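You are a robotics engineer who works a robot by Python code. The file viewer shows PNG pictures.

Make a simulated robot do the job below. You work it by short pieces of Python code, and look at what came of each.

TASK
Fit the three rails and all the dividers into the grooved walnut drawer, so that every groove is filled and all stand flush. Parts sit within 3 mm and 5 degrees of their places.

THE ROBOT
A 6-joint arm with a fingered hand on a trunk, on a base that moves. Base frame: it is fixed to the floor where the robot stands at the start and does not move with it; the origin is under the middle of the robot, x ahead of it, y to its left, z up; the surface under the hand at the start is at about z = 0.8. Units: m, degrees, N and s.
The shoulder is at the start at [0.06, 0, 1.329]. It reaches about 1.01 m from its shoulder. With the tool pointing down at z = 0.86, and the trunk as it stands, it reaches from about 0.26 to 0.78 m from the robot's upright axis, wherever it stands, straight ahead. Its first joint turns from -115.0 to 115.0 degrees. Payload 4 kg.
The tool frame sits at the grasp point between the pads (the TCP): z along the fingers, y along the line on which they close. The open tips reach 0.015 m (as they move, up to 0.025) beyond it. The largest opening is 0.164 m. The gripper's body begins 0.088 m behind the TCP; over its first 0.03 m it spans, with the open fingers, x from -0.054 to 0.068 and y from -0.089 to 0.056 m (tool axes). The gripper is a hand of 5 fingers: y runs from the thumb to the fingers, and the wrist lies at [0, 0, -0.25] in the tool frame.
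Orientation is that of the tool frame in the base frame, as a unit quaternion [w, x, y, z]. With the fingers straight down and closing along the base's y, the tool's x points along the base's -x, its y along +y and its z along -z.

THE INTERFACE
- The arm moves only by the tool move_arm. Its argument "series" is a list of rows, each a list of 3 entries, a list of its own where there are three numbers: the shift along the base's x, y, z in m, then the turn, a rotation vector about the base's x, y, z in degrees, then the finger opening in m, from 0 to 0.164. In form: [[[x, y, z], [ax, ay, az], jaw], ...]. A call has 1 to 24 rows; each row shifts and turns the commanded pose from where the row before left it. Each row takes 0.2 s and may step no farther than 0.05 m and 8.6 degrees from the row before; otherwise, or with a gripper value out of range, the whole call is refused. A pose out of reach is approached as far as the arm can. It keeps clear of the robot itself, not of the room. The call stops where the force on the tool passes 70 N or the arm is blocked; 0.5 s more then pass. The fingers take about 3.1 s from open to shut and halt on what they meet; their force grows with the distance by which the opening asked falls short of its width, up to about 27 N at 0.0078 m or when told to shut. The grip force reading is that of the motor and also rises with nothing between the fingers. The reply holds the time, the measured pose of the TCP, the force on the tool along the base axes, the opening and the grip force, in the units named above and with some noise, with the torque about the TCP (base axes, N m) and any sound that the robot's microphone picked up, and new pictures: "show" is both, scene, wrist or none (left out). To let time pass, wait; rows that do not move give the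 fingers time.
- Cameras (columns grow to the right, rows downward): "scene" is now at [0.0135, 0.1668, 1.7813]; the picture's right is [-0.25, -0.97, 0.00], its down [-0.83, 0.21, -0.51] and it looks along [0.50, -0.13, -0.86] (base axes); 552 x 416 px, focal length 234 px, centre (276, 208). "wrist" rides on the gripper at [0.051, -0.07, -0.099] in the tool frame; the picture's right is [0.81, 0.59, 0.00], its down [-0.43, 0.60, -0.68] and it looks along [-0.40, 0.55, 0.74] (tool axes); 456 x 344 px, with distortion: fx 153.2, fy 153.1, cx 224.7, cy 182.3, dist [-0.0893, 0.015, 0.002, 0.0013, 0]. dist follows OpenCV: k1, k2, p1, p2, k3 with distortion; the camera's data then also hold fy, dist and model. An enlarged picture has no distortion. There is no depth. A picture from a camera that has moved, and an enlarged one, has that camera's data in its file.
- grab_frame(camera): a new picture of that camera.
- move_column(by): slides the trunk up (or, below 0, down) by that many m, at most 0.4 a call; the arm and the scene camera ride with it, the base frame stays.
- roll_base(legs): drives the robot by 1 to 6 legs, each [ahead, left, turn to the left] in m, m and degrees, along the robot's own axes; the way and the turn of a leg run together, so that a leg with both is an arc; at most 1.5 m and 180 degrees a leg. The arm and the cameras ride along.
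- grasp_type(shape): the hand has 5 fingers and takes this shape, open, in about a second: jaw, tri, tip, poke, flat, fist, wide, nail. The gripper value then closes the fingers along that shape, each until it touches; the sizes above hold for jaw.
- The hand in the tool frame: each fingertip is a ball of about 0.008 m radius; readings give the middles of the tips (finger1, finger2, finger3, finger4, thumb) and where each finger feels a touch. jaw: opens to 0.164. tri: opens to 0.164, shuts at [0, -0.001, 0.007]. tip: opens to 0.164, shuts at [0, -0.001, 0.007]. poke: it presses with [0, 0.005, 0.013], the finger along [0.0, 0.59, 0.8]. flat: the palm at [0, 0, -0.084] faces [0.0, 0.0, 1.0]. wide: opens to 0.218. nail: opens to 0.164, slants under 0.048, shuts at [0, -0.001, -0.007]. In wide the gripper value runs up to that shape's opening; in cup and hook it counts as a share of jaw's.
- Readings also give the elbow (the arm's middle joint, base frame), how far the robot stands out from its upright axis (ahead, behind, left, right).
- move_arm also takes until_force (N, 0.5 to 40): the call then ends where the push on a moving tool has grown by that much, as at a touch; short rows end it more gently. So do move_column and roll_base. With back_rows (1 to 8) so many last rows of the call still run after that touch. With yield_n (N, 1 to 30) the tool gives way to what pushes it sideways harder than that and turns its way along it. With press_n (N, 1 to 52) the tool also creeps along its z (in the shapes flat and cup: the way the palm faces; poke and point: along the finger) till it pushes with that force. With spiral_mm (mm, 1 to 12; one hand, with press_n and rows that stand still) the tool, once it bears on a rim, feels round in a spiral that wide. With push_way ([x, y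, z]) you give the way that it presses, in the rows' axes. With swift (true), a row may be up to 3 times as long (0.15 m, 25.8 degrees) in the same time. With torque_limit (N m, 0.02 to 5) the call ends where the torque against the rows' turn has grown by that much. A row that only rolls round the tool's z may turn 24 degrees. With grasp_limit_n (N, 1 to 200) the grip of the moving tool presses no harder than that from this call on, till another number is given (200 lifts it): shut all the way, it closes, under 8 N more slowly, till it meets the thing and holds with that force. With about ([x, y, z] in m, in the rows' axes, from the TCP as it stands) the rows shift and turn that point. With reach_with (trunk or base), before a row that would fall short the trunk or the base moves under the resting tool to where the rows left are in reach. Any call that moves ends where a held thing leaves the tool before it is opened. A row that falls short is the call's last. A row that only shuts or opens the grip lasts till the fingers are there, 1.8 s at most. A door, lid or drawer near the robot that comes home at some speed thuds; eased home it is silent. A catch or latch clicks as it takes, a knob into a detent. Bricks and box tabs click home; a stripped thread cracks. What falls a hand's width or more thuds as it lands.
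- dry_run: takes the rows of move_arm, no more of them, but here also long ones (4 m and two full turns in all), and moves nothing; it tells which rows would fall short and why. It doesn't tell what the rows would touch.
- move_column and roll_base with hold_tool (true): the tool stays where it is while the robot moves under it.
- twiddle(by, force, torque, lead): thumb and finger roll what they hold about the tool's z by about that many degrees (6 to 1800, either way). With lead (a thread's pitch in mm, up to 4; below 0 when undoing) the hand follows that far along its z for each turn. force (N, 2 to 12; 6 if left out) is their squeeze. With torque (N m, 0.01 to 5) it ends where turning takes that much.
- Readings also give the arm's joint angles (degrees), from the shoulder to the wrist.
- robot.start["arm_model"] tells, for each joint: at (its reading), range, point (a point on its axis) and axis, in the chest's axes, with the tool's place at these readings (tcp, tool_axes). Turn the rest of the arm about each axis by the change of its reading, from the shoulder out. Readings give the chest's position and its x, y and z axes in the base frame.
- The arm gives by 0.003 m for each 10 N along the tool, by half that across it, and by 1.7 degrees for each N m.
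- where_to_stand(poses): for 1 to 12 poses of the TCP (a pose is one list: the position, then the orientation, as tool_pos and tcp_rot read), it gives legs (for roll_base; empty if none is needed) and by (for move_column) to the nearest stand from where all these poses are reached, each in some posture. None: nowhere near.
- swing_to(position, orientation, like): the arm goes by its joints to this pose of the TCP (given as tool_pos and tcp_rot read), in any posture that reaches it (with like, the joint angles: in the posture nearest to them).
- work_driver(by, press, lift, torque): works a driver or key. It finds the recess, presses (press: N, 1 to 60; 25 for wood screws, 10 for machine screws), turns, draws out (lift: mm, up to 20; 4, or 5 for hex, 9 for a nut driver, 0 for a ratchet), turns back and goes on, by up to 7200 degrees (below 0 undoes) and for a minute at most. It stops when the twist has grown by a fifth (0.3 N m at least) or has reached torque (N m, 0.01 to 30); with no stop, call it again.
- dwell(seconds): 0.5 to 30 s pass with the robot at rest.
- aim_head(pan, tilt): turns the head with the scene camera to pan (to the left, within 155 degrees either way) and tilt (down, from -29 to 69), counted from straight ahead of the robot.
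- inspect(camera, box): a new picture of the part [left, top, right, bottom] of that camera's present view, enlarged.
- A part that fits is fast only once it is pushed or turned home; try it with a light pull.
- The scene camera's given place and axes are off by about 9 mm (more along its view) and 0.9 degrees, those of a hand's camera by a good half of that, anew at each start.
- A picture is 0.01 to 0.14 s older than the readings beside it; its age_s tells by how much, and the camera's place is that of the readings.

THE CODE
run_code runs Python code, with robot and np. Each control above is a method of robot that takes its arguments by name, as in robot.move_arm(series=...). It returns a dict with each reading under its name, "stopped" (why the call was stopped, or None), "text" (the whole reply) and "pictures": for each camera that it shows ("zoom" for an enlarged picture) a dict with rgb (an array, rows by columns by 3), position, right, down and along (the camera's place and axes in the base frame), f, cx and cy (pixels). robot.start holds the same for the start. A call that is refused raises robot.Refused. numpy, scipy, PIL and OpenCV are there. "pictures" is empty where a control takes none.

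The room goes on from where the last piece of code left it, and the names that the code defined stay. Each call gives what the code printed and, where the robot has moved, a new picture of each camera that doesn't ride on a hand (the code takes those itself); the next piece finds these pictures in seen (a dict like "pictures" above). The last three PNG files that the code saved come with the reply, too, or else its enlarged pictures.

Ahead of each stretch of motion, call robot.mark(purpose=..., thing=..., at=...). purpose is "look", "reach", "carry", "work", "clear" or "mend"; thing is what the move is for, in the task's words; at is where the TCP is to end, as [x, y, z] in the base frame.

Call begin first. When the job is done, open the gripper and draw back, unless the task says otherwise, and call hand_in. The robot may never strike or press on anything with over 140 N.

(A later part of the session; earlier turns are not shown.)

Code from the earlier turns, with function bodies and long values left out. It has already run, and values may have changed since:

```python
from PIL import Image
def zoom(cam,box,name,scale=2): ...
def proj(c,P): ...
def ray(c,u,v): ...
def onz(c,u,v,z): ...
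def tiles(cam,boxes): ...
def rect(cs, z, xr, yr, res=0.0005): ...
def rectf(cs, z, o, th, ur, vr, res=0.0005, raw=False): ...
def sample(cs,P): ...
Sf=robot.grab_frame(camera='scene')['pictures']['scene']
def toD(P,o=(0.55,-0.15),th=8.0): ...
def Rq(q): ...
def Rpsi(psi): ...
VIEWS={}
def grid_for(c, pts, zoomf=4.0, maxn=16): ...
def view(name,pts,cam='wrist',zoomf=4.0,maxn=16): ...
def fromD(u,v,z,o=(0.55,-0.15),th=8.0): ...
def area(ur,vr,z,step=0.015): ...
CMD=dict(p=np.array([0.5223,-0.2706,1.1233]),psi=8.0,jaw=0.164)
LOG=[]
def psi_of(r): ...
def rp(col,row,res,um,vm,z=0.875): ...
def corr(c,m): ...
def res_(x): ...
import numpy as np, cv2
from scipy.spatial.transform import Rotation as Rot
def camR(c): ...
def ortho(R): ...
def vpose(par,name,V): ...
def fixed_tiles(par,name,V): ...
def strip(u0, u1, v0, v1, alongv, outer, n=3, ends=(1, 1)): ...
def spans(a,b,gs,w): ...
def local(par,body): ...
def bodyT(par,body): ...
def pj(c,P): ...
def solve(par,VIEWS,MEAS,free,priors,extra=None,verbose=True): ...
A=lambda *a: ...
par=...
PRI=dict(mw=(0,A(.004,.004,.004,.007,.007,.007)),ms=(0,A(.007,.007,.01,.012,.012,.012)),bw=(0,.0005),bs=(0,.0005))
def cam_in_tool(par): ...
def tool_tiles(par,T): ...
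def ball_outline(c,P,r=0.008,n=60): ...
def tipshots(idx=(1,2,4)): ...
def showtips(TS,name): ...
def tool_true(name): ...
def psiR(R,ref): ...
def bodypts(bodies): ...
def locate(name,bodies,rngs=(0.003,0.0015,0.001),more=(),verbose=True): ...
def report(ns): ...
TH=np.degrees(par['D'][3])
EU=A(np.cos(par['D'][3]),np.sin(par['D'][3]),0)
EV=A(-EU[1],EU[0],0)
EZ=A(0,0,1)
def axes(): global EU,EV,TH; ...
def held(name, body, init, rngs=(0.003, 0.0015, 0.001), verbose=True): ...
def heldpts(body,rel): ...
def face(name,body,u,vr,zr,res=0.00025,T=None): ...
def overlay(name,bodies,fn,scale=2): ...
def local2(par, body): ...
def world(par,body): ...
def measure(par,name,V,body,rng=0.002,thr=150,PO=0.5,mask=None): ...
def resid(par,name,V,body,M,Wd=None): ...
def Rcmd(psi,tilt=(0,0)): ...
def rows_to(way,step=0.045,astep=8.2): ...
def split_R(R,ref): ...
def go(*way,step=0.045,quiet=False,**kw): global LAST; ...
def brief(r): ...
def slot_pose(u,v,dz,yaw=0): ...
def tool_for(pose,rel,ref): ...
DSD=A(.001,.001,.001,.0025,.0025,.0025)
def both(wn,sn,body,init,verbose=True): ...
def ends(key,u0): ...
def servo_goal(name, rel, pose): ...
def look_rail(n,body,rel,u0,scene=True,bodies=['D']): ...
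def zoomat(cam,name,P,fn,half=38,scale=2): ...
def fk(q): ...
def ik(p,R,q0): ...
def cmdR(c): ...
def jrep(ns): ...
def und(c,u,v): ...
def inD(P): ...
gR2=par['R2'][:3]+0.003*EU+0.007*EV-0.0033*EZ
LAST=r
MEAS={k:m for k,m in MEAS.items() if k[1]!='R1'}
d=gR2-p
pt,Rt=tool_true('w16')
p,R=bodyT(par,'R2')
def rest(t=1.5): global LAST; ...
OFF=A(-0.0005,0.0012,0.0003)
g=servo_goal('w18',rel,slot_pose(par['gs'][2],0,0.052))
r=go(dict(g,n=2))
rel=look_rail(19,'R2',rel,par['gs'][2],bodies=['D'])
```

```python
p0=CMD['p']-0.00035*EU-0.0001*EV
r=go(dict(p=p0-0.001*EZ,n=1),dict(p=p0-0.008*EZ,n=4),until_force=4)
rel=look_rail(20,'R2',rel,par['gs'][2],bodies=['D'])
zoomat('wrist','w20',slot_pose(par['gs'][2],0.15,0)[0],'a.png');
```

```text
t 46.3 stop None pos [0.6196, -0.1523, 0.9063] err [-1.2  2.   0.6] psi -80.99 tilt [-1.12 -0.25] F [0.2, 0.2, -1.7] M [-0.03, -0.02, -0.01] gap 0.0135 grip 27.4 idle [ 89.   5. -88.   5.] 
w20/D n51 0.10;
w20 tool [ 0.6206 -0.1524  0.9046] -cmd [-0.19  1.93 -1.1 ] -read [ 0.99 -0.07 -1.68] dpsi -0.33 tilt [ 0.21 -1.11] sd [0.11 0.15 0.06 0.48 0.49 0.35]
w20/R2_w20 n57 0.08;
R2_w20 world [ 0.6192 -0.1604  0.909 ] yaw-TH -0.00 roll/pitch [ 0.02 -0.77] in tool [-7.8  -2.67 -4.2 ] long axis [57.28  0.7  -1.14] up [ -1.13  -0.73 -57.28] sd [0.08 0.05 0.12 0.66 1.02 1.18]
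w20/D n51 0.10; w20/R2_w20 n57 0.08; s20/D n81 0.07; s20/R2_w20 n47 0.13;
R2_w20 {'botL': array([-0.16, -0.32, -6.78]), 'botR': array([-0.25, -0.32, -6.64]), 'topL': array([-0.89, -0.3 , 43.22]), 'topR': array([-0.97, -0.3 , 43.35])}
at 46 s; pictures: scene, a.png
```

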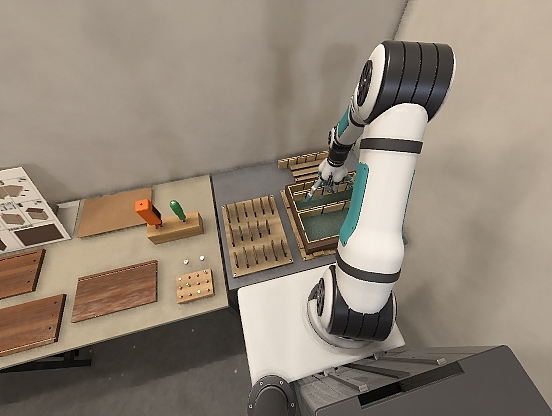

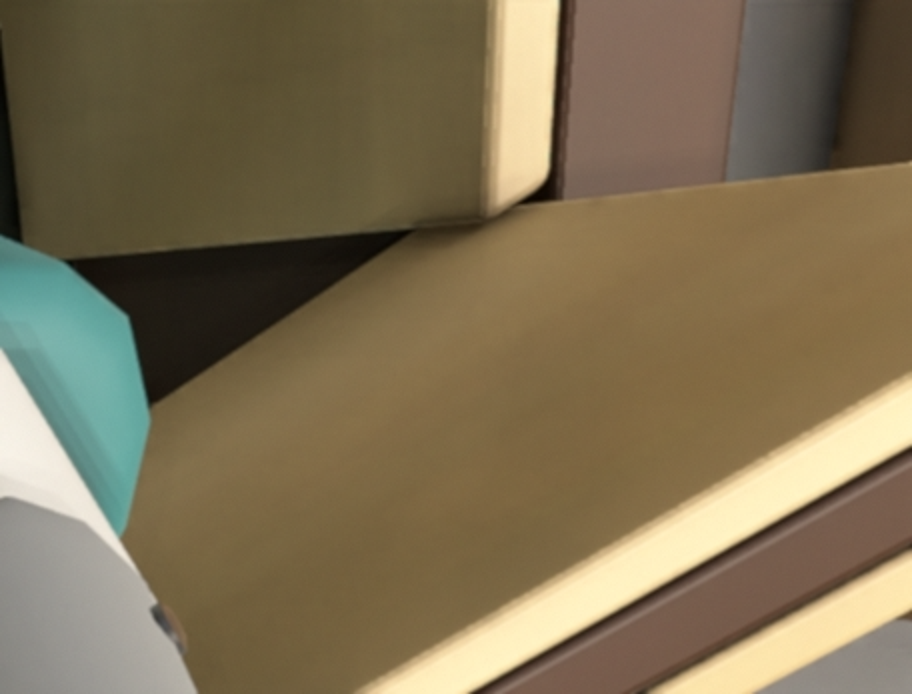

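```python
import re
def go(*way,step=0.045,quiet=False,**kw):
    global LAST
    rows,s=rows_to(way,step); p=CMD['p'].copy(); R=Rcmd(CMD['psi'],CMD['tilt'])
    for i in range(0,len(rows),24):
        r=robot.move_arm(series=rows[i:i+24],**kw); LAST=r
        if r['stopped']: break
    if r['stopped']:
        m=re.search(r'row (\d+)',r['stopped']); k=i+int(m.group(1))-1 if m else len(rows)-1
        for row in rows[:k]: p=p+row[0]; R=Rot.from_rotvec(row[1],degrees=True)*R
        d=np.array(rows[k][0]); n=np.linalg.norm(d)
        if 'line' in r['stopped'] and n>1e-6: p=p+d/n*((np.array(r['tool_pos'])-p)@d/n)
        else: p=np.array(r['tool_pos']); R=Rq(r['tcp_rot'])
        CMD['p']=p; CMD['psi'],CMD['tilt']=split_R(R.as_matrix(),CMD['psi']); CMD['jaw']=rows[k][2]
    else: CMD.update(s)
    LOG.append((dict(CMD),{k:v for k,v in r.items() if k!='pictures'}))
    if not quiet: brief(r)
    return r
r=go(dict(p=CMD['p']-0.045*EZ+0.0005*EU,step=0.005),until_force=6)
rel=look_rail(21,'R2',rel,par['gs'][2],bodies=['D'])
overlay('w21',['D','R2_w21'],'a.png')
```

```text
t 48.7 stop None pos [0.6196, -0.1519, 0.8628] err [-1.7  2.3  2.1] psi -80.51 tilt [-1.14  0.07] F [0.4, -0.1, 1.4] M [0.01, -0.02, 0.06] gap 0.0132 grip 26.4 idle [ 89.   5. -88.   5.] 
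w21/D n46 0.13;
w21 tool [ 0.6211 -0.1521  0.8612] -cmd [-0.19  2.09  0.45] -read [ 1.48 -0.24 -1.62] dpsi 0.17 tilt [ 0.07 -1.07] sd [0.1  0.17 0.05 0.44 0.48 0.57]
w21/R2_w21 n48 0.08;
R2_w21 world [ 0.6196 -0.1602  0.8657] yaw-TH -0.05 roll/pitch [-0.05  0.04] in tool [-7.83 -2.83 -4.36] long axis [57.27  1.25 -1.03] up [ -1.02  -0.07 -57.29] sd [0.09 0.05 0.13 1.58 2.34 5.49]
w21/D n46 0.13; w21/R2_w21 n48 0.07; s21/D n79 0.07; s21/R2_w21 n31 0.09;
R2_w21 {'botL': array([ -0.37,  -0.26, -50.1 ]), 'botR': array([ -0.47,  -0.26, -50.06]), 'topL': array([-0.37, -0.26, -0.1 ]), 'topR': array([-0.47, -0.26, -0.06])}
at 49 s; pictures: scene, a.png
```

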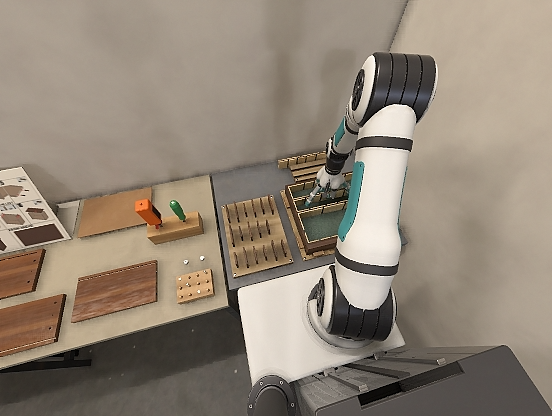

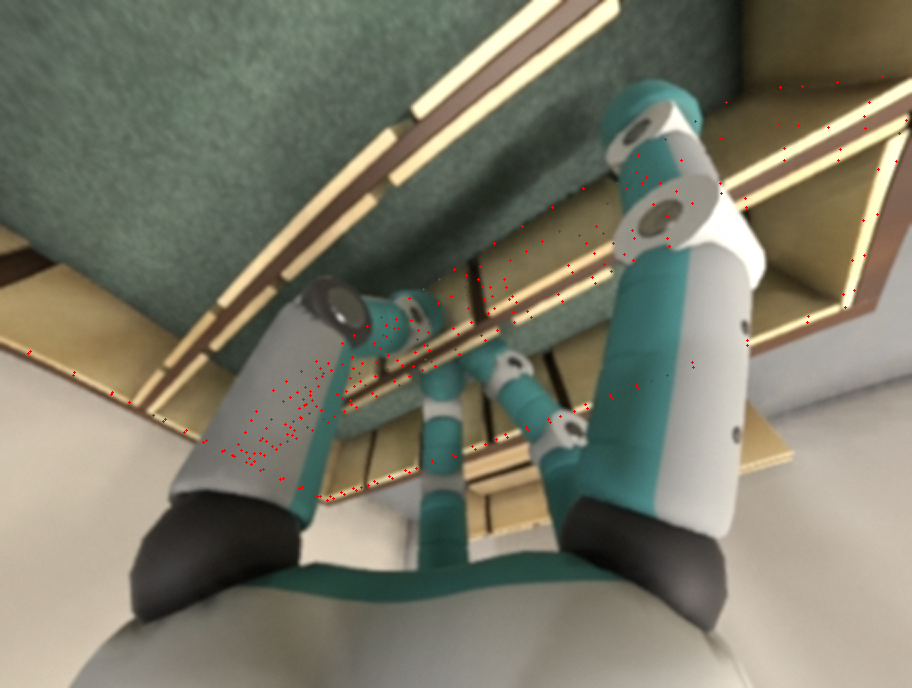

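```python
robot.mark(purpose='clear',thing='middle rail',at=list(map(float,CMD['p']+0.04*EZ)))
r=go(dict(n=2),grasp_limit_n=7)
brief(rest(1.5)); print(LAST['fingertips'])
```

```text
t 49.5 stop None pos [0.6195, -0.152, 0.8631] err [-1.8  2.2  2.4] psi -80.51 tilt [-1.14  0.07] F [-0.3, -1.1, 1.8] M [-0.01, 0.01, -0.04] gap 0.0134 grip 8.5 idle [ 89.   5. -89.   6.] 
t 51.0 stop None pos [0.6195, -0.1519, 0.8629] err [-1.8  2.3  2.2] psi -80.51 tilt [-1.14  0.07] F [0.3, -0.7, 1.1] M [0.0, 0.0, 0.0] gap 0.014 grip 6.9 idle [ 89.   5. -89.   6.] 
[[0.0886, -0.0278, 0.0049], [0.0085, 0.0106, 0.0056], [-0.0083, 0.0106, 0.0063], [-0.0893, -0.0286, 0.0062], [0.0005, -0.0127, 0.005]]
at 51 s; pictures: scene
```

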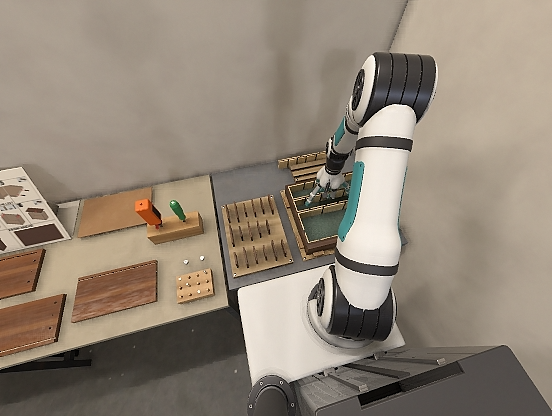

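```python
r=go(dict(jaw=0.027,now=True))
par['R2']=A(*slot_pose(par['gs'][2]-0.0004,-0.0003,0)[0],par['D'][3],0,0); PRI['R2']=(par['R2'].copy(),A(.002,.002,.002,.01,.01,.01))
MEAS={k:m for k,m in MEAS.items() if k[1]!='R2'}
gR3=par['R3'][:3]+0.0022*EU-0.003*EZ
OFF=A(-0.0008,0.0021,-0.0003)
robot.mark(purpose='reach',thing='far rail',at=list(map(float,gR3)))
r=go(dict(p=CMD['p']+0.035*EZ,step=0.018),dict(p=gR3+0.03*EZ-0.04*EU-OFF+0.008*EZ,psi=TH-90,tilt=(0,0)),dict(p=gR3+0.026*EZ-OFF,step=0.02),dict(n=1))
v=view('w22',bodypts(['D','R3']),zoomf=3.0)
view('s22',bodypts(['D','R3']),'scene',6.0,maxn=4); par['d_s22']=np.zeros(6); PRI['d_s22']=(0,DSD)
for rng in (0.003,0.001): solve(par,VIEWS,{('s22','D'):measure(par,'s22',VIEWS['s22'],'D',rng)},['d_s22'],PRI,verbose=False)
PRI['R3']=(par['R3'].copy(),A(.002,.002,.0001,.01,1e-4,1e-4))
for rng in (0.002,0.001): solve(par,VIEWS,{('s22','R3'):measure(par,'s22',VIEWS['s22'],'R3',rng)},['R3'],PRI)
print('R3',inD(par['R3'][:3]),np.degrees(par['R3'][3])-TH)
p,R=locate('w22',['D','R3']); gR3=par['R3'][:3]+0.0022*EU-0.003*EZ
print(r['fingertips']); print('to go',(gR3-p)*1e3)
overlay('w22',['D','R3'],'a.png')
```

```text
t 52.5 stop None pos [0.6194, -0.1518, 0.8625] err [-1.9  2.4  1.8] psi -80.51 tilt [-1.14  0.07] F [0.7, -0.5, 1.2] M [-0.01, -0.04, 0.0] gap 0.0274 grip 0.1 idle [ 108.   -9. -111.   -9.] 
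t 55.0 stop None pos [0.842, -0.1269, 0.8817] err [-2.6  2.2  0.6] psi -81.40 tilt [-0.24 -0.1 ] F [-0.1, 0.7, -0.8] M [0.0, 0.03, 0.01] gap 0.0273 grip 0.0 idle [ 113.  -11. -114.  -10.] 
s22/R3 n24 0.08;
s22/R3 n24 0.08;
R3 [ 0.28643002 -0.00005535 -0.00799645] -0.020732864711471066
w22/R3 n36 0.05;
w22 tool [ 0.8436 -0.1274  0.8811] -cmd [-0.97  1.77  0.02] -read [ 1.63 -0.47 -0.63] dpsi 0.24 tilt [ 0.14 -0.13] sd [0.28 0.24 0.18 1.41 2.29 0.81]
[[0.1134, -0.0362, -0.0109], [0.0128, 0.0169, 0.0071], [-0.0116, 0.0172, 0.006], [-0.1135, -0.0368, -0.0103], [0.0001, -0.0211, 0.0072]]
to go [  0.17252495   0.27533225 -26.31552826]
at 55 s; pictures: scene, a.png
```

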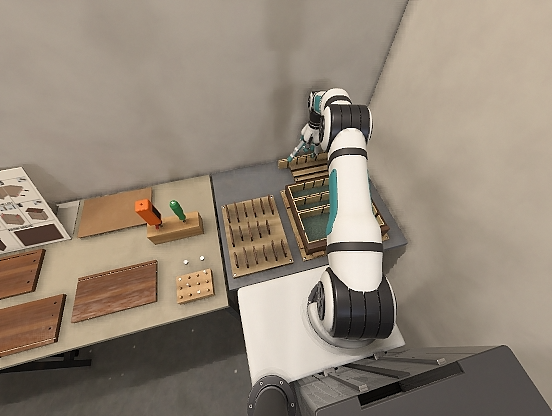

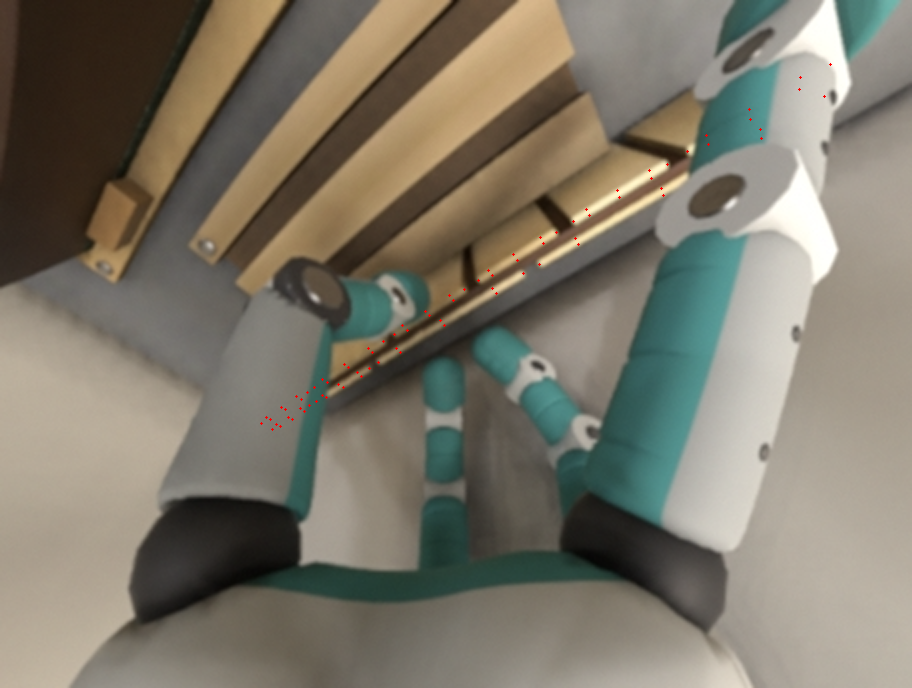

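```python
d=gR3-p
r=go(dict(p=CMD['p']+d,step=0.007),until_force=6)
assert not r['stopped']
r=go(dict(jaw=0.0,now=True)); print(r['fingertips'],r.get('touch'))
brief(rest(1.5)); print(LAST['fingertips'],LAST.get('touch'))
```

```text
t 56.5 stop None pos [0.843, -0.1273, 0.8553] err [-1.8  1.6  0.6] psi -81.40 tilt [-0.15 -0.17] F [-0.2, -0.6, -0.5] M [-0.04, 0.0, 0.0] gap 0.0273 grip 0.1 idle [ 113.  -11. -114.  -10.] 
t 58.0 stop None pos [0.8434, -0.1274, 0.855] err [-1.4  1.5  0.3] psi -81.40 tilt [-0.15 -0.17] F [0.2, 0.3, 0.3] M [-0.01, 0.01, 0.0] gap 0.0103 grip 6.9 idle [ 105.   -5. -106.   -5.] 
[[0.1049, -0.0336, -0.0048], [0.007, 0.0108, 0.0074], [-0.0072, 0.0107, 0.0064], [-0.1061, -0.0349, -0.0051], [0.0004, -0.0136, 0.0066]] [None, [0.0052, 0.0061, 0.0053], [-0.0058, 0.0055, 0.0057], None, [-0.0006, -0.0063, 0.0078]]
t 59.5 stop None pos [0.8435, -0.1275, 0.8552] err [-1.3  1.4  0.5] psi -81.40 tilt [-0.15 -0.17] F [0.1, 0.3, -0.2] M [-0.01, 0.0, 0.03] gap 0.0101 grip 7.4 idle [ 90.   5. -89.   4.] 
[[0.0895, -0.0293, 0.005], [0.007, 0.0108, 0.0074], [-0.0085, 0.0106, 0.006], [-0.0891, -0.0291, 0.0044], [0.0004, -0.0136, 0.0066]] [None, [0.0071, 0.0055, 0.0066], [-0.0067, 0.006, 0.006], None, [-0.0011, -0.0066, 0.0059]]
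at 60 s; pictures: scene
```

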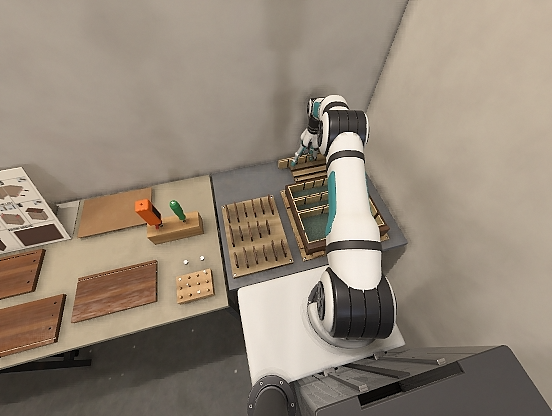

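```python
robot.mark(purpose='carry',thing='far rail',at=list(map(float,slot_pose(par['gs'][0],0,-0.003)[0])))
r=go(dict(n=1),dict(p=CMD['p']+0.028*EZ,step=0.01),dict(p=CMD['p']+0.078*EZ-0.01*EU,step=0.026),grasp_limit_n=200); print(r['fingertips'],r.get('touch'))
rel=(A(0,-0.0022,-0.0035),Rpsi(-90).as_matrix().T)
v=view('w23',np.vstack([heldpts('R3',rel)]),zoomf=3.0); par['d_w23']=np.zeros(6); VIEWS['w23']['cmd']=dict(CMD)
rel=held('w23','R3',rel,rngs=(0.004,0.002,0.001))
overlay('w23',['R3_w23'],'a.png')
```

```text
t 61.2 stop None pos [0.8317, -0.1276, 0.9337] err [-3.2  2.7  1. ] psi -81.24 tilt [-0.14 -0.34] F [-0.7, 0.3, -1.4] M [0.0, -0.01, -0.01] gap 0.0097 grip 26.7 idle [ 90.   5. -89.   4.] 
[[0.0895, -0.0293, 0.005], [0.0066, 0.0102, 0.0056], [-0.006, 0.0099, 0.0047], [-0.0891, -0.0291, 0.0044], [0.0001, -0.0119, 0.0058]] [None, [0.0063, 0.005, 0.0063], [-0.006, 0.0046, 0.0038], None, [0.0005, -0.0066, 0.0059]]
w23/R3_w23 n43 0.07;
R3_w23 world [ 0.83   -0.1288  0.9374] yaw-TH 0.59 roll/pitch [-0.71 -1.74] in tool [ 0.02 -2.48 -4.03] long axis [57.29 -0.28  0.37] up [  0.37  -1.48 -57.28] sd [0.1  0.03 0.15 0.7  1.18 1.17]
at 61 s; pictures: scene, a.png
```

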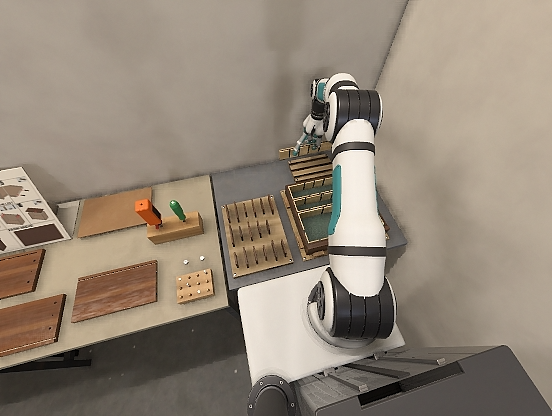

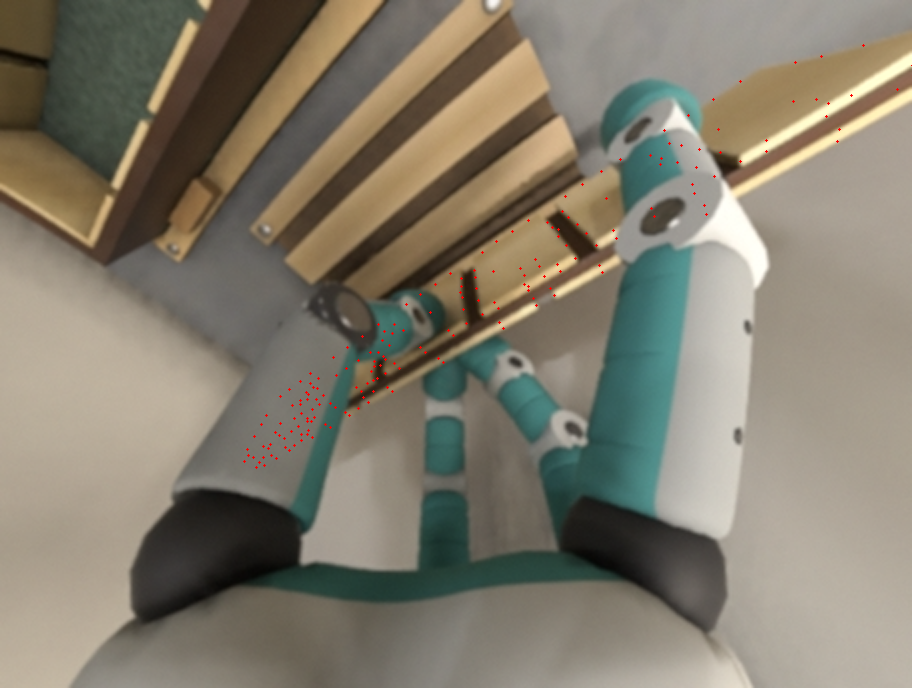

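```python
OFF=A(0.0,0.002,0.0)
g=tool_for(slot_pose(par['gs'][0],0,0.054),rel,-81); g['p']=g['p']-OFF; print(g)
r=go(dict(g,p=g['p']+0.012*EZ+0.02*EU),dict(g,n=2)); rest(1.5)
rel=look_rail(24,'R3',rel,par['gs'][0],bodies=['D'])
overlay('w24',['D','R3_w24'],'a.png')
```

```text
{'p': array([ 0.47817876, -0.18275964,  0.9156643 ]), 'psi': np.float64(-81.92769061090584), 'tilt': array([0.15482381, 1.51452867])}
t 63.7 stop None pos [0.4757, -0.1821, 0.9155] err [-2.5  0.7 -0.2] psi -81.81 tilt [0.07 1.3 ] F [0.5, 0.1, -0.4] M [-0.05, -0.01, 0.01] gap 0.0098 grip 26.8 idle [ 90.   5. -89.   6.] 
w24/D n91 0.07;
w24 tool [ 0.4772 -0.1817  0.9155] -cmd [-1.01  1.04 -0.13] -read [ 1.17  0.18 -0.06] dpsi -0.00 tilt [-1.23  0.11] sd [0.05 0.09 0.06 0.36 0.31 0.17]
w24/R3_w24 n59 0.07;
R3_w24 world [ 0.4746 -0.1823  0.9194] yaw-TH 0.31 roll/pitch [ 0.06 -0.72] in tool [-0.15 -2.72 -3.83] long axis [57.29 -0.6   0.23] up [  0.21  -1.92 -57.26] sd [0.05 0.03 0.07 0.46 0.81 0.96]
w24/D n91 0.07; w24/R3_w24 n59 0.07; s24/D n114 0.08; s24/R3_w24 n40 0.08;
R3_w24 {'botL': array([-1.56, -0.88,  3.78]), 'botR': array([ 0.04, -0.88,  3.58]), 'topL': array([-2.19, -0.92, 53.77]), 'topR': array([-0.6 , -0.91, 53.58])}
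at 65 s; pictures: scene, a.png
```

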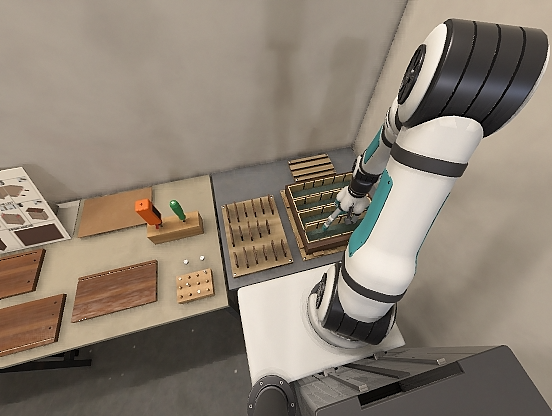

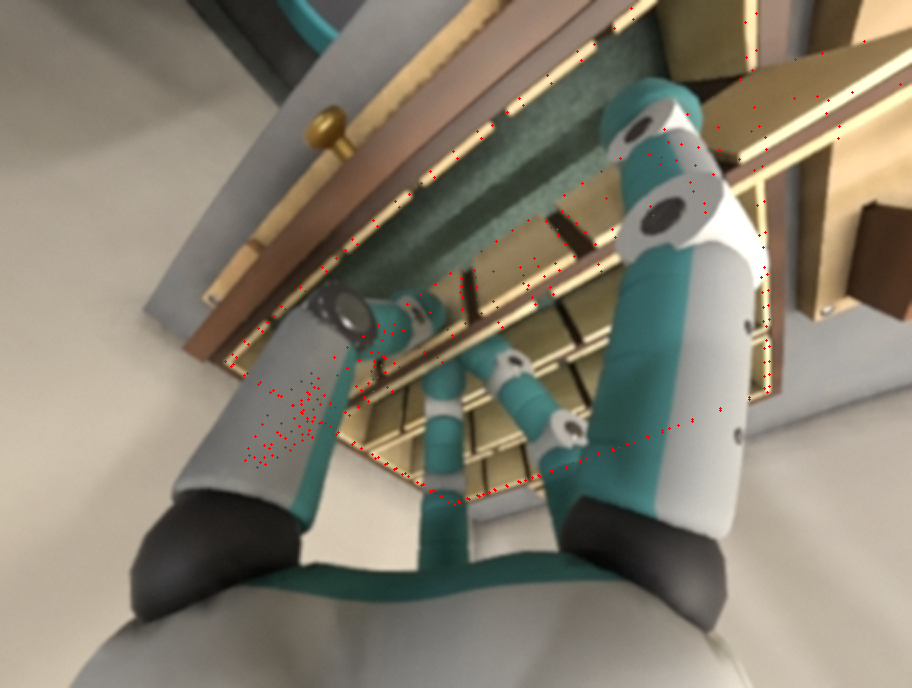

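```python
r=go(dict(p=CMD['p']+0.0008*EU+0.0009*EV-0.0015*EZ,psi=CMD['psi']-0.38,n=2)); rest(1.5)
rel=look_rail(25,'R3',rel,par['gs'][0],bodies=['D'])
zoomat('wrist','w25',slot_pose(par['gs'][0],0.15,0)[0],'a.png');
```

```text
t 65.8 stop None pos [0.4779, -0.1804, 0.9161] err [-0.9  1.4  1.9] psi -82.46 tilt [0.15 1.39] F [0.3, -0.3, -1.1] M [-0.02, 0.03, 0.02] gap 0.0094 grip 27.0 idle [ 90.   5. -89.   6.] 
w25/D n93 0.09;
w25 tool [ 0.4786 -0.1805  0.9149] -cmd [-0.21  1.23  0.75] -read [ 0.83 -0.02 -1.19] dpsi -0.14 tilt [-1.26  0.12] sd [0.05 0.08 0.06 0.32 0.29 0.16]
w25/R3_w25 n59 0.08;
R3_w25 world [ 0.4761 -0.181   0.9188] yaw-TH -0.10 roll/pitch [ 0.18 -0.67] in tool [-0.13 -2.7  -3.79] long axis [57.29 -0.7   0.11] up [  0.09  -1.9  -57.26] sd [0.05 0.03 0.08 0.46 0.81 0.96]
w25/D n93 0.09; w25/R3_w25 n59 0.07; s25/D n114 0.07; s25/R3_w25 n42 0.09;
R3_w25 {'botL': array([1.13, 0.22, 3.43]), 'botR': array([0.51, 0.23, 2.61]), 'topL': array([ 0.54,  0.09, 53.42]), 'topR': array([-0.07,  0.09, 52.61])}
at 67 s; pictures: scene, a.png
```

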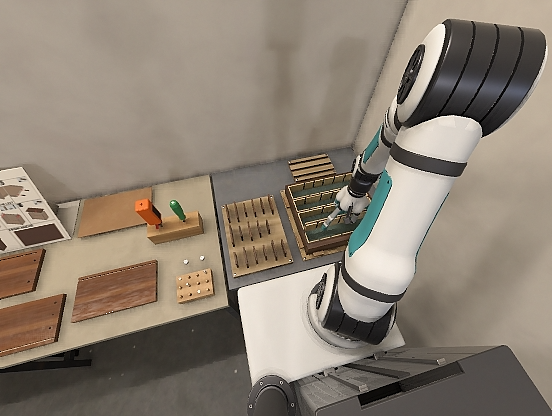

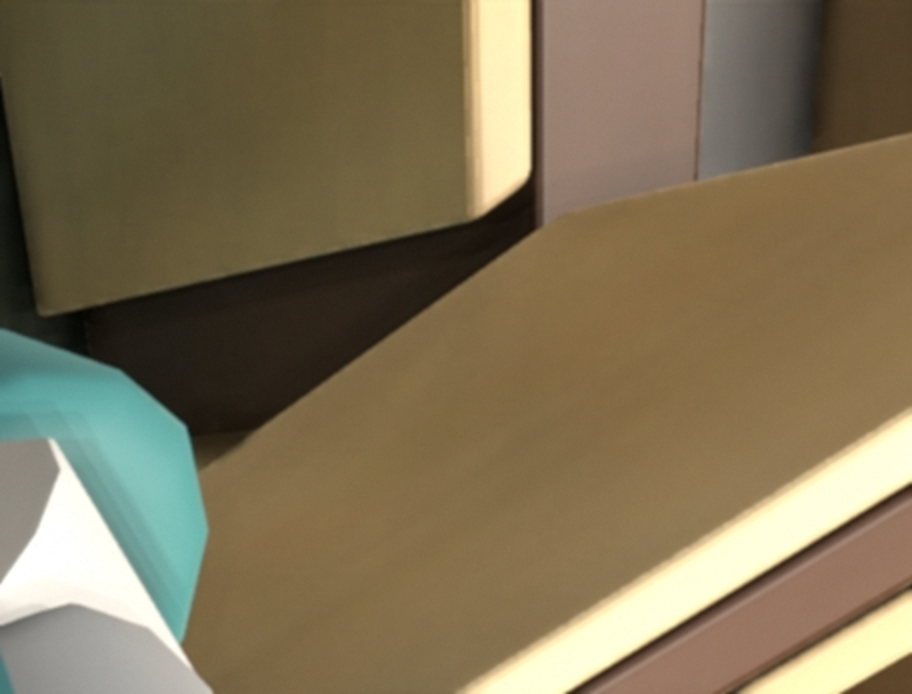

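```python
p0=CMD['p']-0.00065*EU-0.0001*EV
r=go(dict(p=p0-0.0008*EZ,n=1),dict(n=1),dict(p=p0-0.008*EZ,n=4),until_force=4)
rel=look_rail(26,'R3',rel,par['gs'][0],bodies=['D'])
zoomat('wrist','w26',slot_pose(par['gs'][0],0.15,0)[0],'a.png');
```

```text
t 68.9 stop None pos [0.4762, -0.1813, 0.9082] err [-2.   0.6  2. ] psi -82.30 tilt [0.15 1.39] F [0.2, -0.5, -0.7] M [0.01, -0.02, 0.01] gap 0.0095 grip 27.0 idle [ 90.   5. -89.   6.] 
w26/D n96 0.09;
w26 tool [ 0.4778 -0.1806  0.9063] -cmd [-0.43  1.33  0.14] -read [ 1.58  0.68 -1.9 ] dpsi -0.11 tilt [-1.26  0.1 ] sd [0.04 0.08 0.05 0.29 0.27 0.16]
w26/R3_w26 n59 0.07;
R3_w26 world [ 0.4752 -0.1812  0.9102] yaw-TH -0.04 roll/pitch [ 0.29 -0.62] in tool [-0.2  -2.72 -3.84] long axis [57.29 -0.74 -0.01] up [ -0.04  -1.85 -57.27] sd [0.05 0.03 0.07 0.52 0.88 0.97]
w26/D n95 0.09; w26/R3_w26 n59 0.07; s26/D n110 0.06; s26/R3_w26 n39 0.09;
R3_w26 {'botL': array([ 0.02,  0.27, -4.79]), 'botR': array([-0.2 ,  0.28, -6.31]), 'topL': array([-0.53,  0.02, 45.2 ]), 'topR': array([-0.75,  0.03, 43.68])}
at 69 s; pictures: scene, a.png
```

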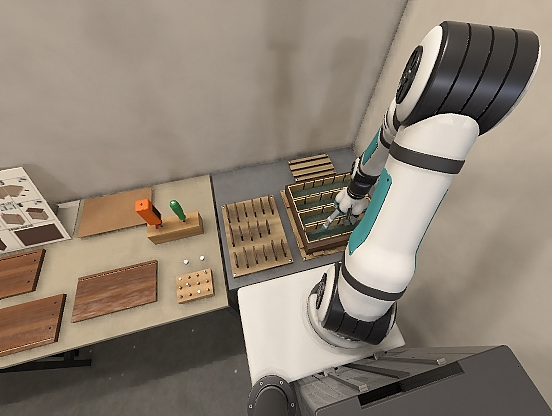

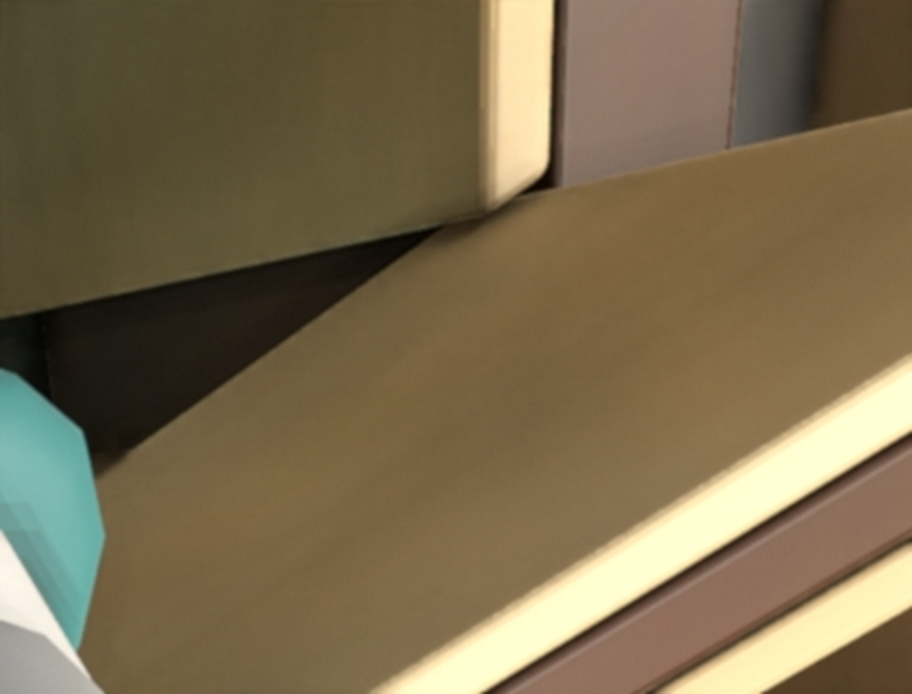

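```python
r=go(dict(p=CMD['p']-0.0458*EZ+0.0005*EU,step=0.005),until_force=6)
rel=look_rail(27,'R3',rel,par['gs'][0],bodies=['D'])
overlay('w27',['D','R3_w27'],'a.png')
```

```text
t 71.7 stop stopped in row 10: the force on the tool changed by as much as was asked; the commanded pose now lies on the row's line, as far along as the tool got pos [0.4769, -0.1796, 0.8622] err [-1.8  2.3 -0. ] psi -82.30 tilt [0.15 1.39] F [-0.5, -0.3, 0.7] M [-0.04, 0.0, 0.05] gap 0.0093 grip 26.4 idle [ 90.   5. -89.   6.] 
w27/D n86 0.08;
w27 tool [ 0.4787 -0.1799  0.8619] -cmd [ 0.01  2.   -0.31] -read [ 1.8  -0.28 -0.3 ] dpsi -0.11 tilt [-1.24  0.09] sd [0.03 0.06 0.04 0.21 0.22 0.16]
w27/R3_w27 n44 0.06;
R3_w27 world [ 0.4762 -0.1804  0.8657] yaw-TH -0.03 roll/pitch [-0.05 -0.09] in tool [-0.19 -2.59 -3.74] long axis [57.29 -0.74  0.32] up [  0.3   -1.31 -57.28] sd [0.05 0.04 0.08 0.85 1.32 5.33]
w27/D n86 0.08; w27/R3_w27 n45 0.06; s27/D n102 0.06; s27/R3_w27 n22 0.11;
R3_w27 {'botL': array([  0.58,   0.58, -50.09]), 'botR': array([  0.56,   0.58, -50.04]), 'topL': array([ 0.52,  0.59, -0.09]), 'topR': array([ 0.5 ,  0.59, -0.04])}
at 72 s; pictures: scene, a.png
```

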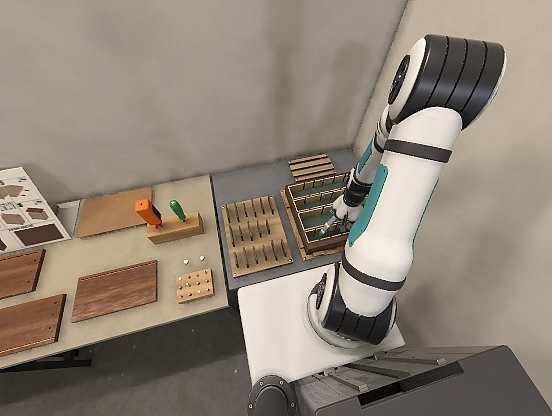

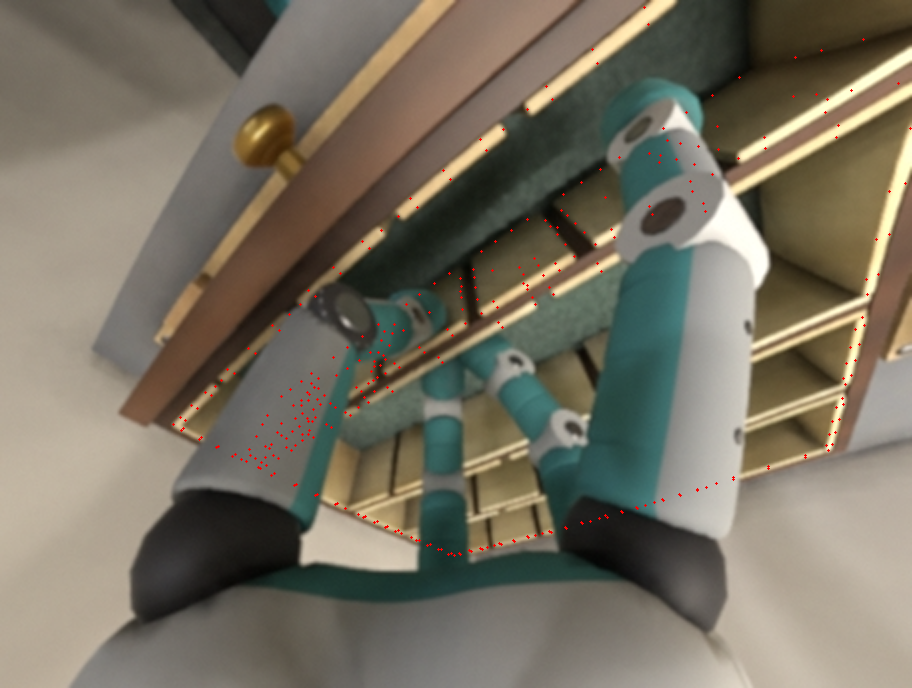

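```python
par['R3']=A(*slot_pose(par['gs'][0]+0.0005,0.0006,0)[0],par['D'][3],0,0); PRI['R3']=(par['R3'].copy(),A(.002,.002,.002,.01,.01,.01))
MEAS={k:m for k,m in MEAS.items() if k[1]!='R3'}
def localV(par,body):
    L=par['VL'][int(body[1])-1]; T=par['VT'][0]; H=par['VH'][0]; o=[]; inrack=body[2]=='r'
    for s in(-1,1):
        for f in(-.42,-.3,-.18,-.06,.06,.18,.3,.42):
            for kind in(5,6): o.append((f*L,s*T/2,0,0,s,0,0,0,1,.002,kind))
        for kind in(5,6): o.append((s*L/2,0,0,s,0,0,0,0,1,.0015,kind))
        for z in(-.005,-.012,-.019,-.026,-.033,-.040,-.046):
            if inrack and z<-.03: continue
            for e in(-1,1):
                o.append((e*L/2,s*T/2,z,e,0,0,0,s,0,.002,5))   # on the side face
                o.append((e*L/2,s*T/2,z,0,s,0,e,0,0,.002,5))   # on the end face
        if not inrack:
            for f in(-.42,-.3,-.18,-.06,.06,.18,.3,.42): o.append((f*L,s*T/2,-H,0,0,-1,0,s,0,.002,5))
    return np.array(o,float)
tops=[((121,357),(137,470),4),((178,339),(196,470),2),((240,356),(250,435),1),((296,331),(311,444),4),((356,331),(369,427),3),((412,305),(430,436),2),
((143,510),(161,640),2),((205,527),(216,605),1),((262,501),(278,614),4),((322,502),(335,598),3),((381,501),(392,578),1),None,
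((171,698),(182,775),1),((227,673),(243,786),4),((288,673),(301,768),3),((347,673),(358,750),1),((403,647),(419,760),4),((463,647),(476,743),3)]
par['VL']=A(.045,.0765,.0555,.066); par['VT']=A(.006); par['VH']=A(.05)
pS,RS=vpose(par,'S0',VIEWS['S0']); RN=ortho(camR(Sf))
def s0pt(c,r,z):
    Q=A(0.80-r*0.0006,0.35-c*0.0006,0.86); d=RS@RN.T@(Q-Sf['position']); return pS+d*(z-pS[2])/d[2]
RACK={}
for i,t in enumerate(tops):
    if t is None: continue
    a,b=s0pt(*t[0],0.858),s0pt(*t[1],0.858); key='V%dr%d%d'%(t[2],i//6,i%6); RACK[(i//6,i%6)]=key
    par[key]=A(*(a+b)/2,par['D'][3],0,0); PRI[key]=(par[key].copy(),A(.005,.005,.005,.02,1e-4,1e-4))
    print(key,np.round(inD((a+b)/2)*1e3,1),round(np.linalg.norm(a-b)*1e3,1))
ims=[rectf(fixed_tiles(par,n,VIEWS[n]),0.858,par['D'][:2],TH,(-0.19,0.13),(0.15,0.44),0.0005) for n in('S0','W0')]
Image.fromarray(np.hstack(ims)).save('a.png')
```

```text
V4r00 [ 78.9 420.2  -7.8] 69.4
V2r01 [ 79.3 384.8  -7.8] 80.4
V1r02 [ 79.6 349.3  -7.8] 48.4
V4r03 [ 79.3 313.6  -7.8] 69.4
V3r04 [ 79.2 277.5  -7.8] 59.0
V2r05 [ 79.2 241.7  -7.8] 80.5
V2r10 [-20.1 420.8  -7.8] 79.6
V1r11 [-19.9 385.1  -7.8] 47.8
V4r12 [-20.  348.8  -7.8] 69.3
V3r13 [-20.6 313.2  -7.8] 58.8
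V1r14 [-19.4 277.6  -7.8] 47.2
V1r20 [-119.1  420.6   -7.8] 47.1
V4r21 [-120.1  385.1   -7.8] 69.1
V3r22 [-119.9  348.8   -7.8] 58.1
V1r23 [-119.6  313.4   -7.8] 47.1
V4r24 [-120.   277.7   -7.8] 69.1
V3r25 [-120.1  242.    -7.8] 58.7
at 72 s; pictures: a.png
```

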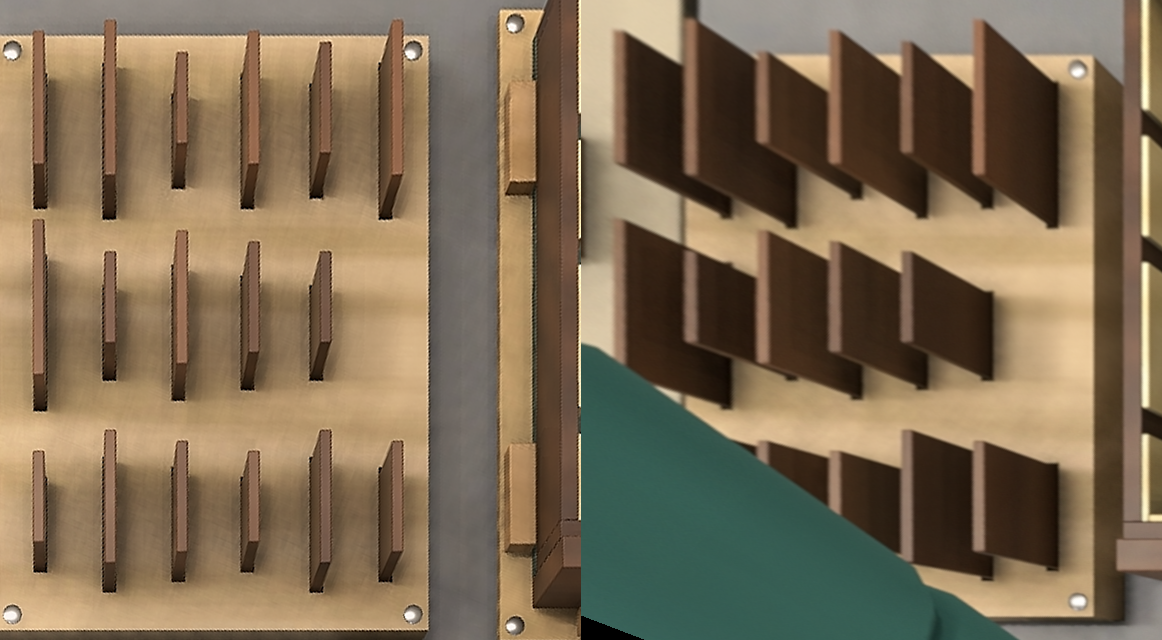

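```python
for k in RACK.values():
    par[k][2]=0.856
    PRI[k]=(par[k].copy(),A(.005,.005,.003,.005,1e-4,1e-4))
view('s28',area((-0.17,0.13),(0.19,0.42),0.858)+0*EZ,'scene',6.0,maxn=5); VIEWS['s28']['T']+=VIEWS['s27']['T']; par['d_s28']=par['d_s27'].copy()
print(VIEWS['s28']['full']['position'],VIEWS['s27']['full']['position'])
par['VL']=A(.046,.079,.057,.068)
vs=['S0','s0','W0','w0','s28']
for rng in (0.002,0.0012,0.001):
    M={(n,k):measure(par,n,VIEWS[n],k,rng) for n in vs for k in RACK.values()}
    for k in RACK.values():
        solve(par,VIEWS,{kk:m for kk,m in M.items() if kk[1]==k},[k],PRI,verbose=False)
    PRI['VL']=(par['VL'].copy(),.003); SD=solve(par,VIEWS,M,['VL','VT'],PRI,verbose=False); print(par['VL'],par['VT'],SD)
for k in RACK.values():
    e=np.concatenate([resid(par,n,VIEWS[n],k,M[(n,k)])[0] for n in vs if len(M[(n,k)])])
    print(k,np.round(inD(par[k][:3])*1e3,2),'%.2f'%(np.degrees(par[k][3])-TH),len(e),'%.2f'%(1.48e3*np.median(abs(e))))
WD=par['WD']; core=par['LT'][1]-2*par['t'][0]; e=[-WD[1]/2,*par['gs'],WD[1]/2]
print('core to core',[round((e[i+1]-e[i]-core*(0.5 if i in(0,3) else 1))*1e3,2) for i in range(4)])
overlay('s28',list(RACK.values()),'a.png',2)
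```

```text
[0.0731 0.1275 1.6619] [0.0731 0.1275 1.6619]
[0.0462136  0.07903142 0.05736388 0.06817486] [0.00583396] {'VL': array([0.00010504, 0.00013083, 0.00011745, 0.00011166]), 'VT': array([0.00002691])}
[0.04610466 0.07888268 0.05738033 0.06824883] [0.00571186] {'VL': array([0.00008792, 0.00012135, 0.00009758, 0.0001082 ]), 'VT': array([0.00002423])}
[0.04591111 0.07875321 0.0574524  0.06821481] [0.00566285] {'VL': array([0.00008671, 0.00011768, 0.00009355, 0.00009348]), 'VT': array([0.00002335])}
V4r00 [ 81.01 421.32 -11.5 ] 0.46 34 0.21
V2r01 [ 80.94 385.32 -11.68] 0.21 32 0.12
V1r02 [ 80.91 349.11  -9.84] -0.31 18 0.33
V4r03 [ 80.55 313.51  -7.77] -0.30 79 0.34
V3r04 [ 80.46 277.67  -7.89] -0.50 77 0.29
V2r05 [ 80.54 241.58  -7.75] -0.43 93 0.37
V2r10 [-18.9  421.32 -11.51] 0.35 57 0.19
V1r11 [-18.31 385.34 -11.63] 0.34 39 0.16
V4r12 [-19.08 349.44 -11.96] 0.15 34 0.18
V3r13 [-19.17 313.64  -7.82] -0.27 77 0.29
V1r14 [-18.44 277.39  -7.6 ] -0.25 77 0.20
V1r20 [-116.5   421.33  -10.36] 0.22 42 0.16
V4r21 [-118.17  385.17   -8.91] 0.22 17 0.23
V3r22 [-118.95  349.44  -11.64] -0.15 15 0.20
V1r23 [-118.18  313.68   -7.94] -0.12 50 0.22
V4r24 [-118.75  277.91   -8.17] -0.32 64 0.19
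V3r25 [-119.03  241.19   -7.41] 0.29 87 0.16
core to core [np.float64(46.45), np.float64(78.38), np.float64(56.42), np.float64(67.32)]
at 72 s; pictures: a.png
```

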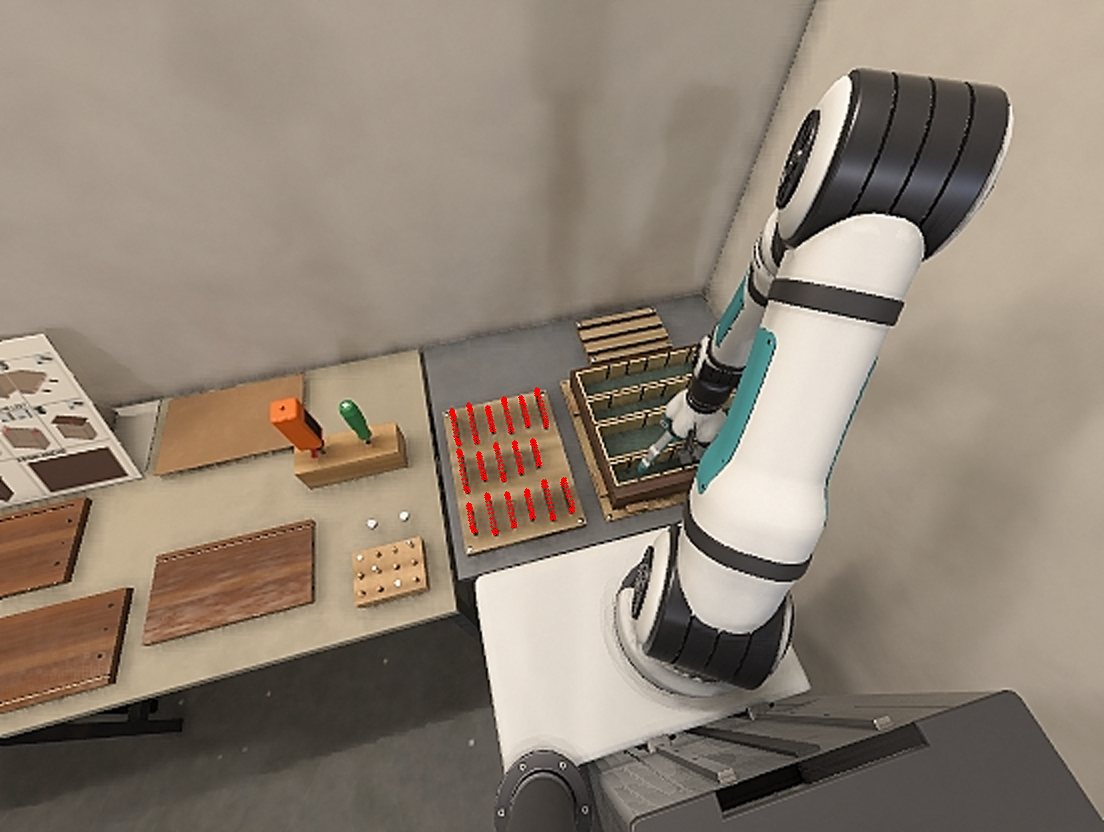

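```python
for (i,j),k in RACK.items():
    par[k]=A(*slot_pose(0.081-0.1*i,0.4215-0.036*j,-0.008)[0],par['D'][3],0,0); PRI[k]=(par[k].copy(),A(.002,.001,.0001,.003,1e-4,1e-4))
par['VL']=A(.045,.077,.055,.066); par['VT']=A(.006)
def drawn(name,z,ur,vr,res,keys):
    im=rectf(fixed_tiles(par,name,VIEWS[name]),z,par['D'][:2],TH,ur,vr,res).copy()
    for k in keys:
        p,R=bodyT(par,k); L=par['VL'][int(k[1])-1]; T=par['VT'][0]
        for a in(-1,1):
            for b in(-1,1):
                q=inD(p+R@A(a*L/2,b*T/2,0)); cv2.circle(im,(int(round((vr[1]-q[1])/res)),int(round((ur[1]-q[0])/res))),1,(0,255,255),-1)
    return im
zt=par['D'][2]-0.008
Image.fromarray(drawn('s28',zt,(-0.165,0.13),(0.22,0.44),0.00022,RACK.values())).save('a.png')
Image.fromarray(drawn('W0',zt,(-0.165,0.13),(0.22,0.44),0.00022,RACK.values())).save('b.png')
```

```text
at 72 s; pictures: a.png, b.png
```

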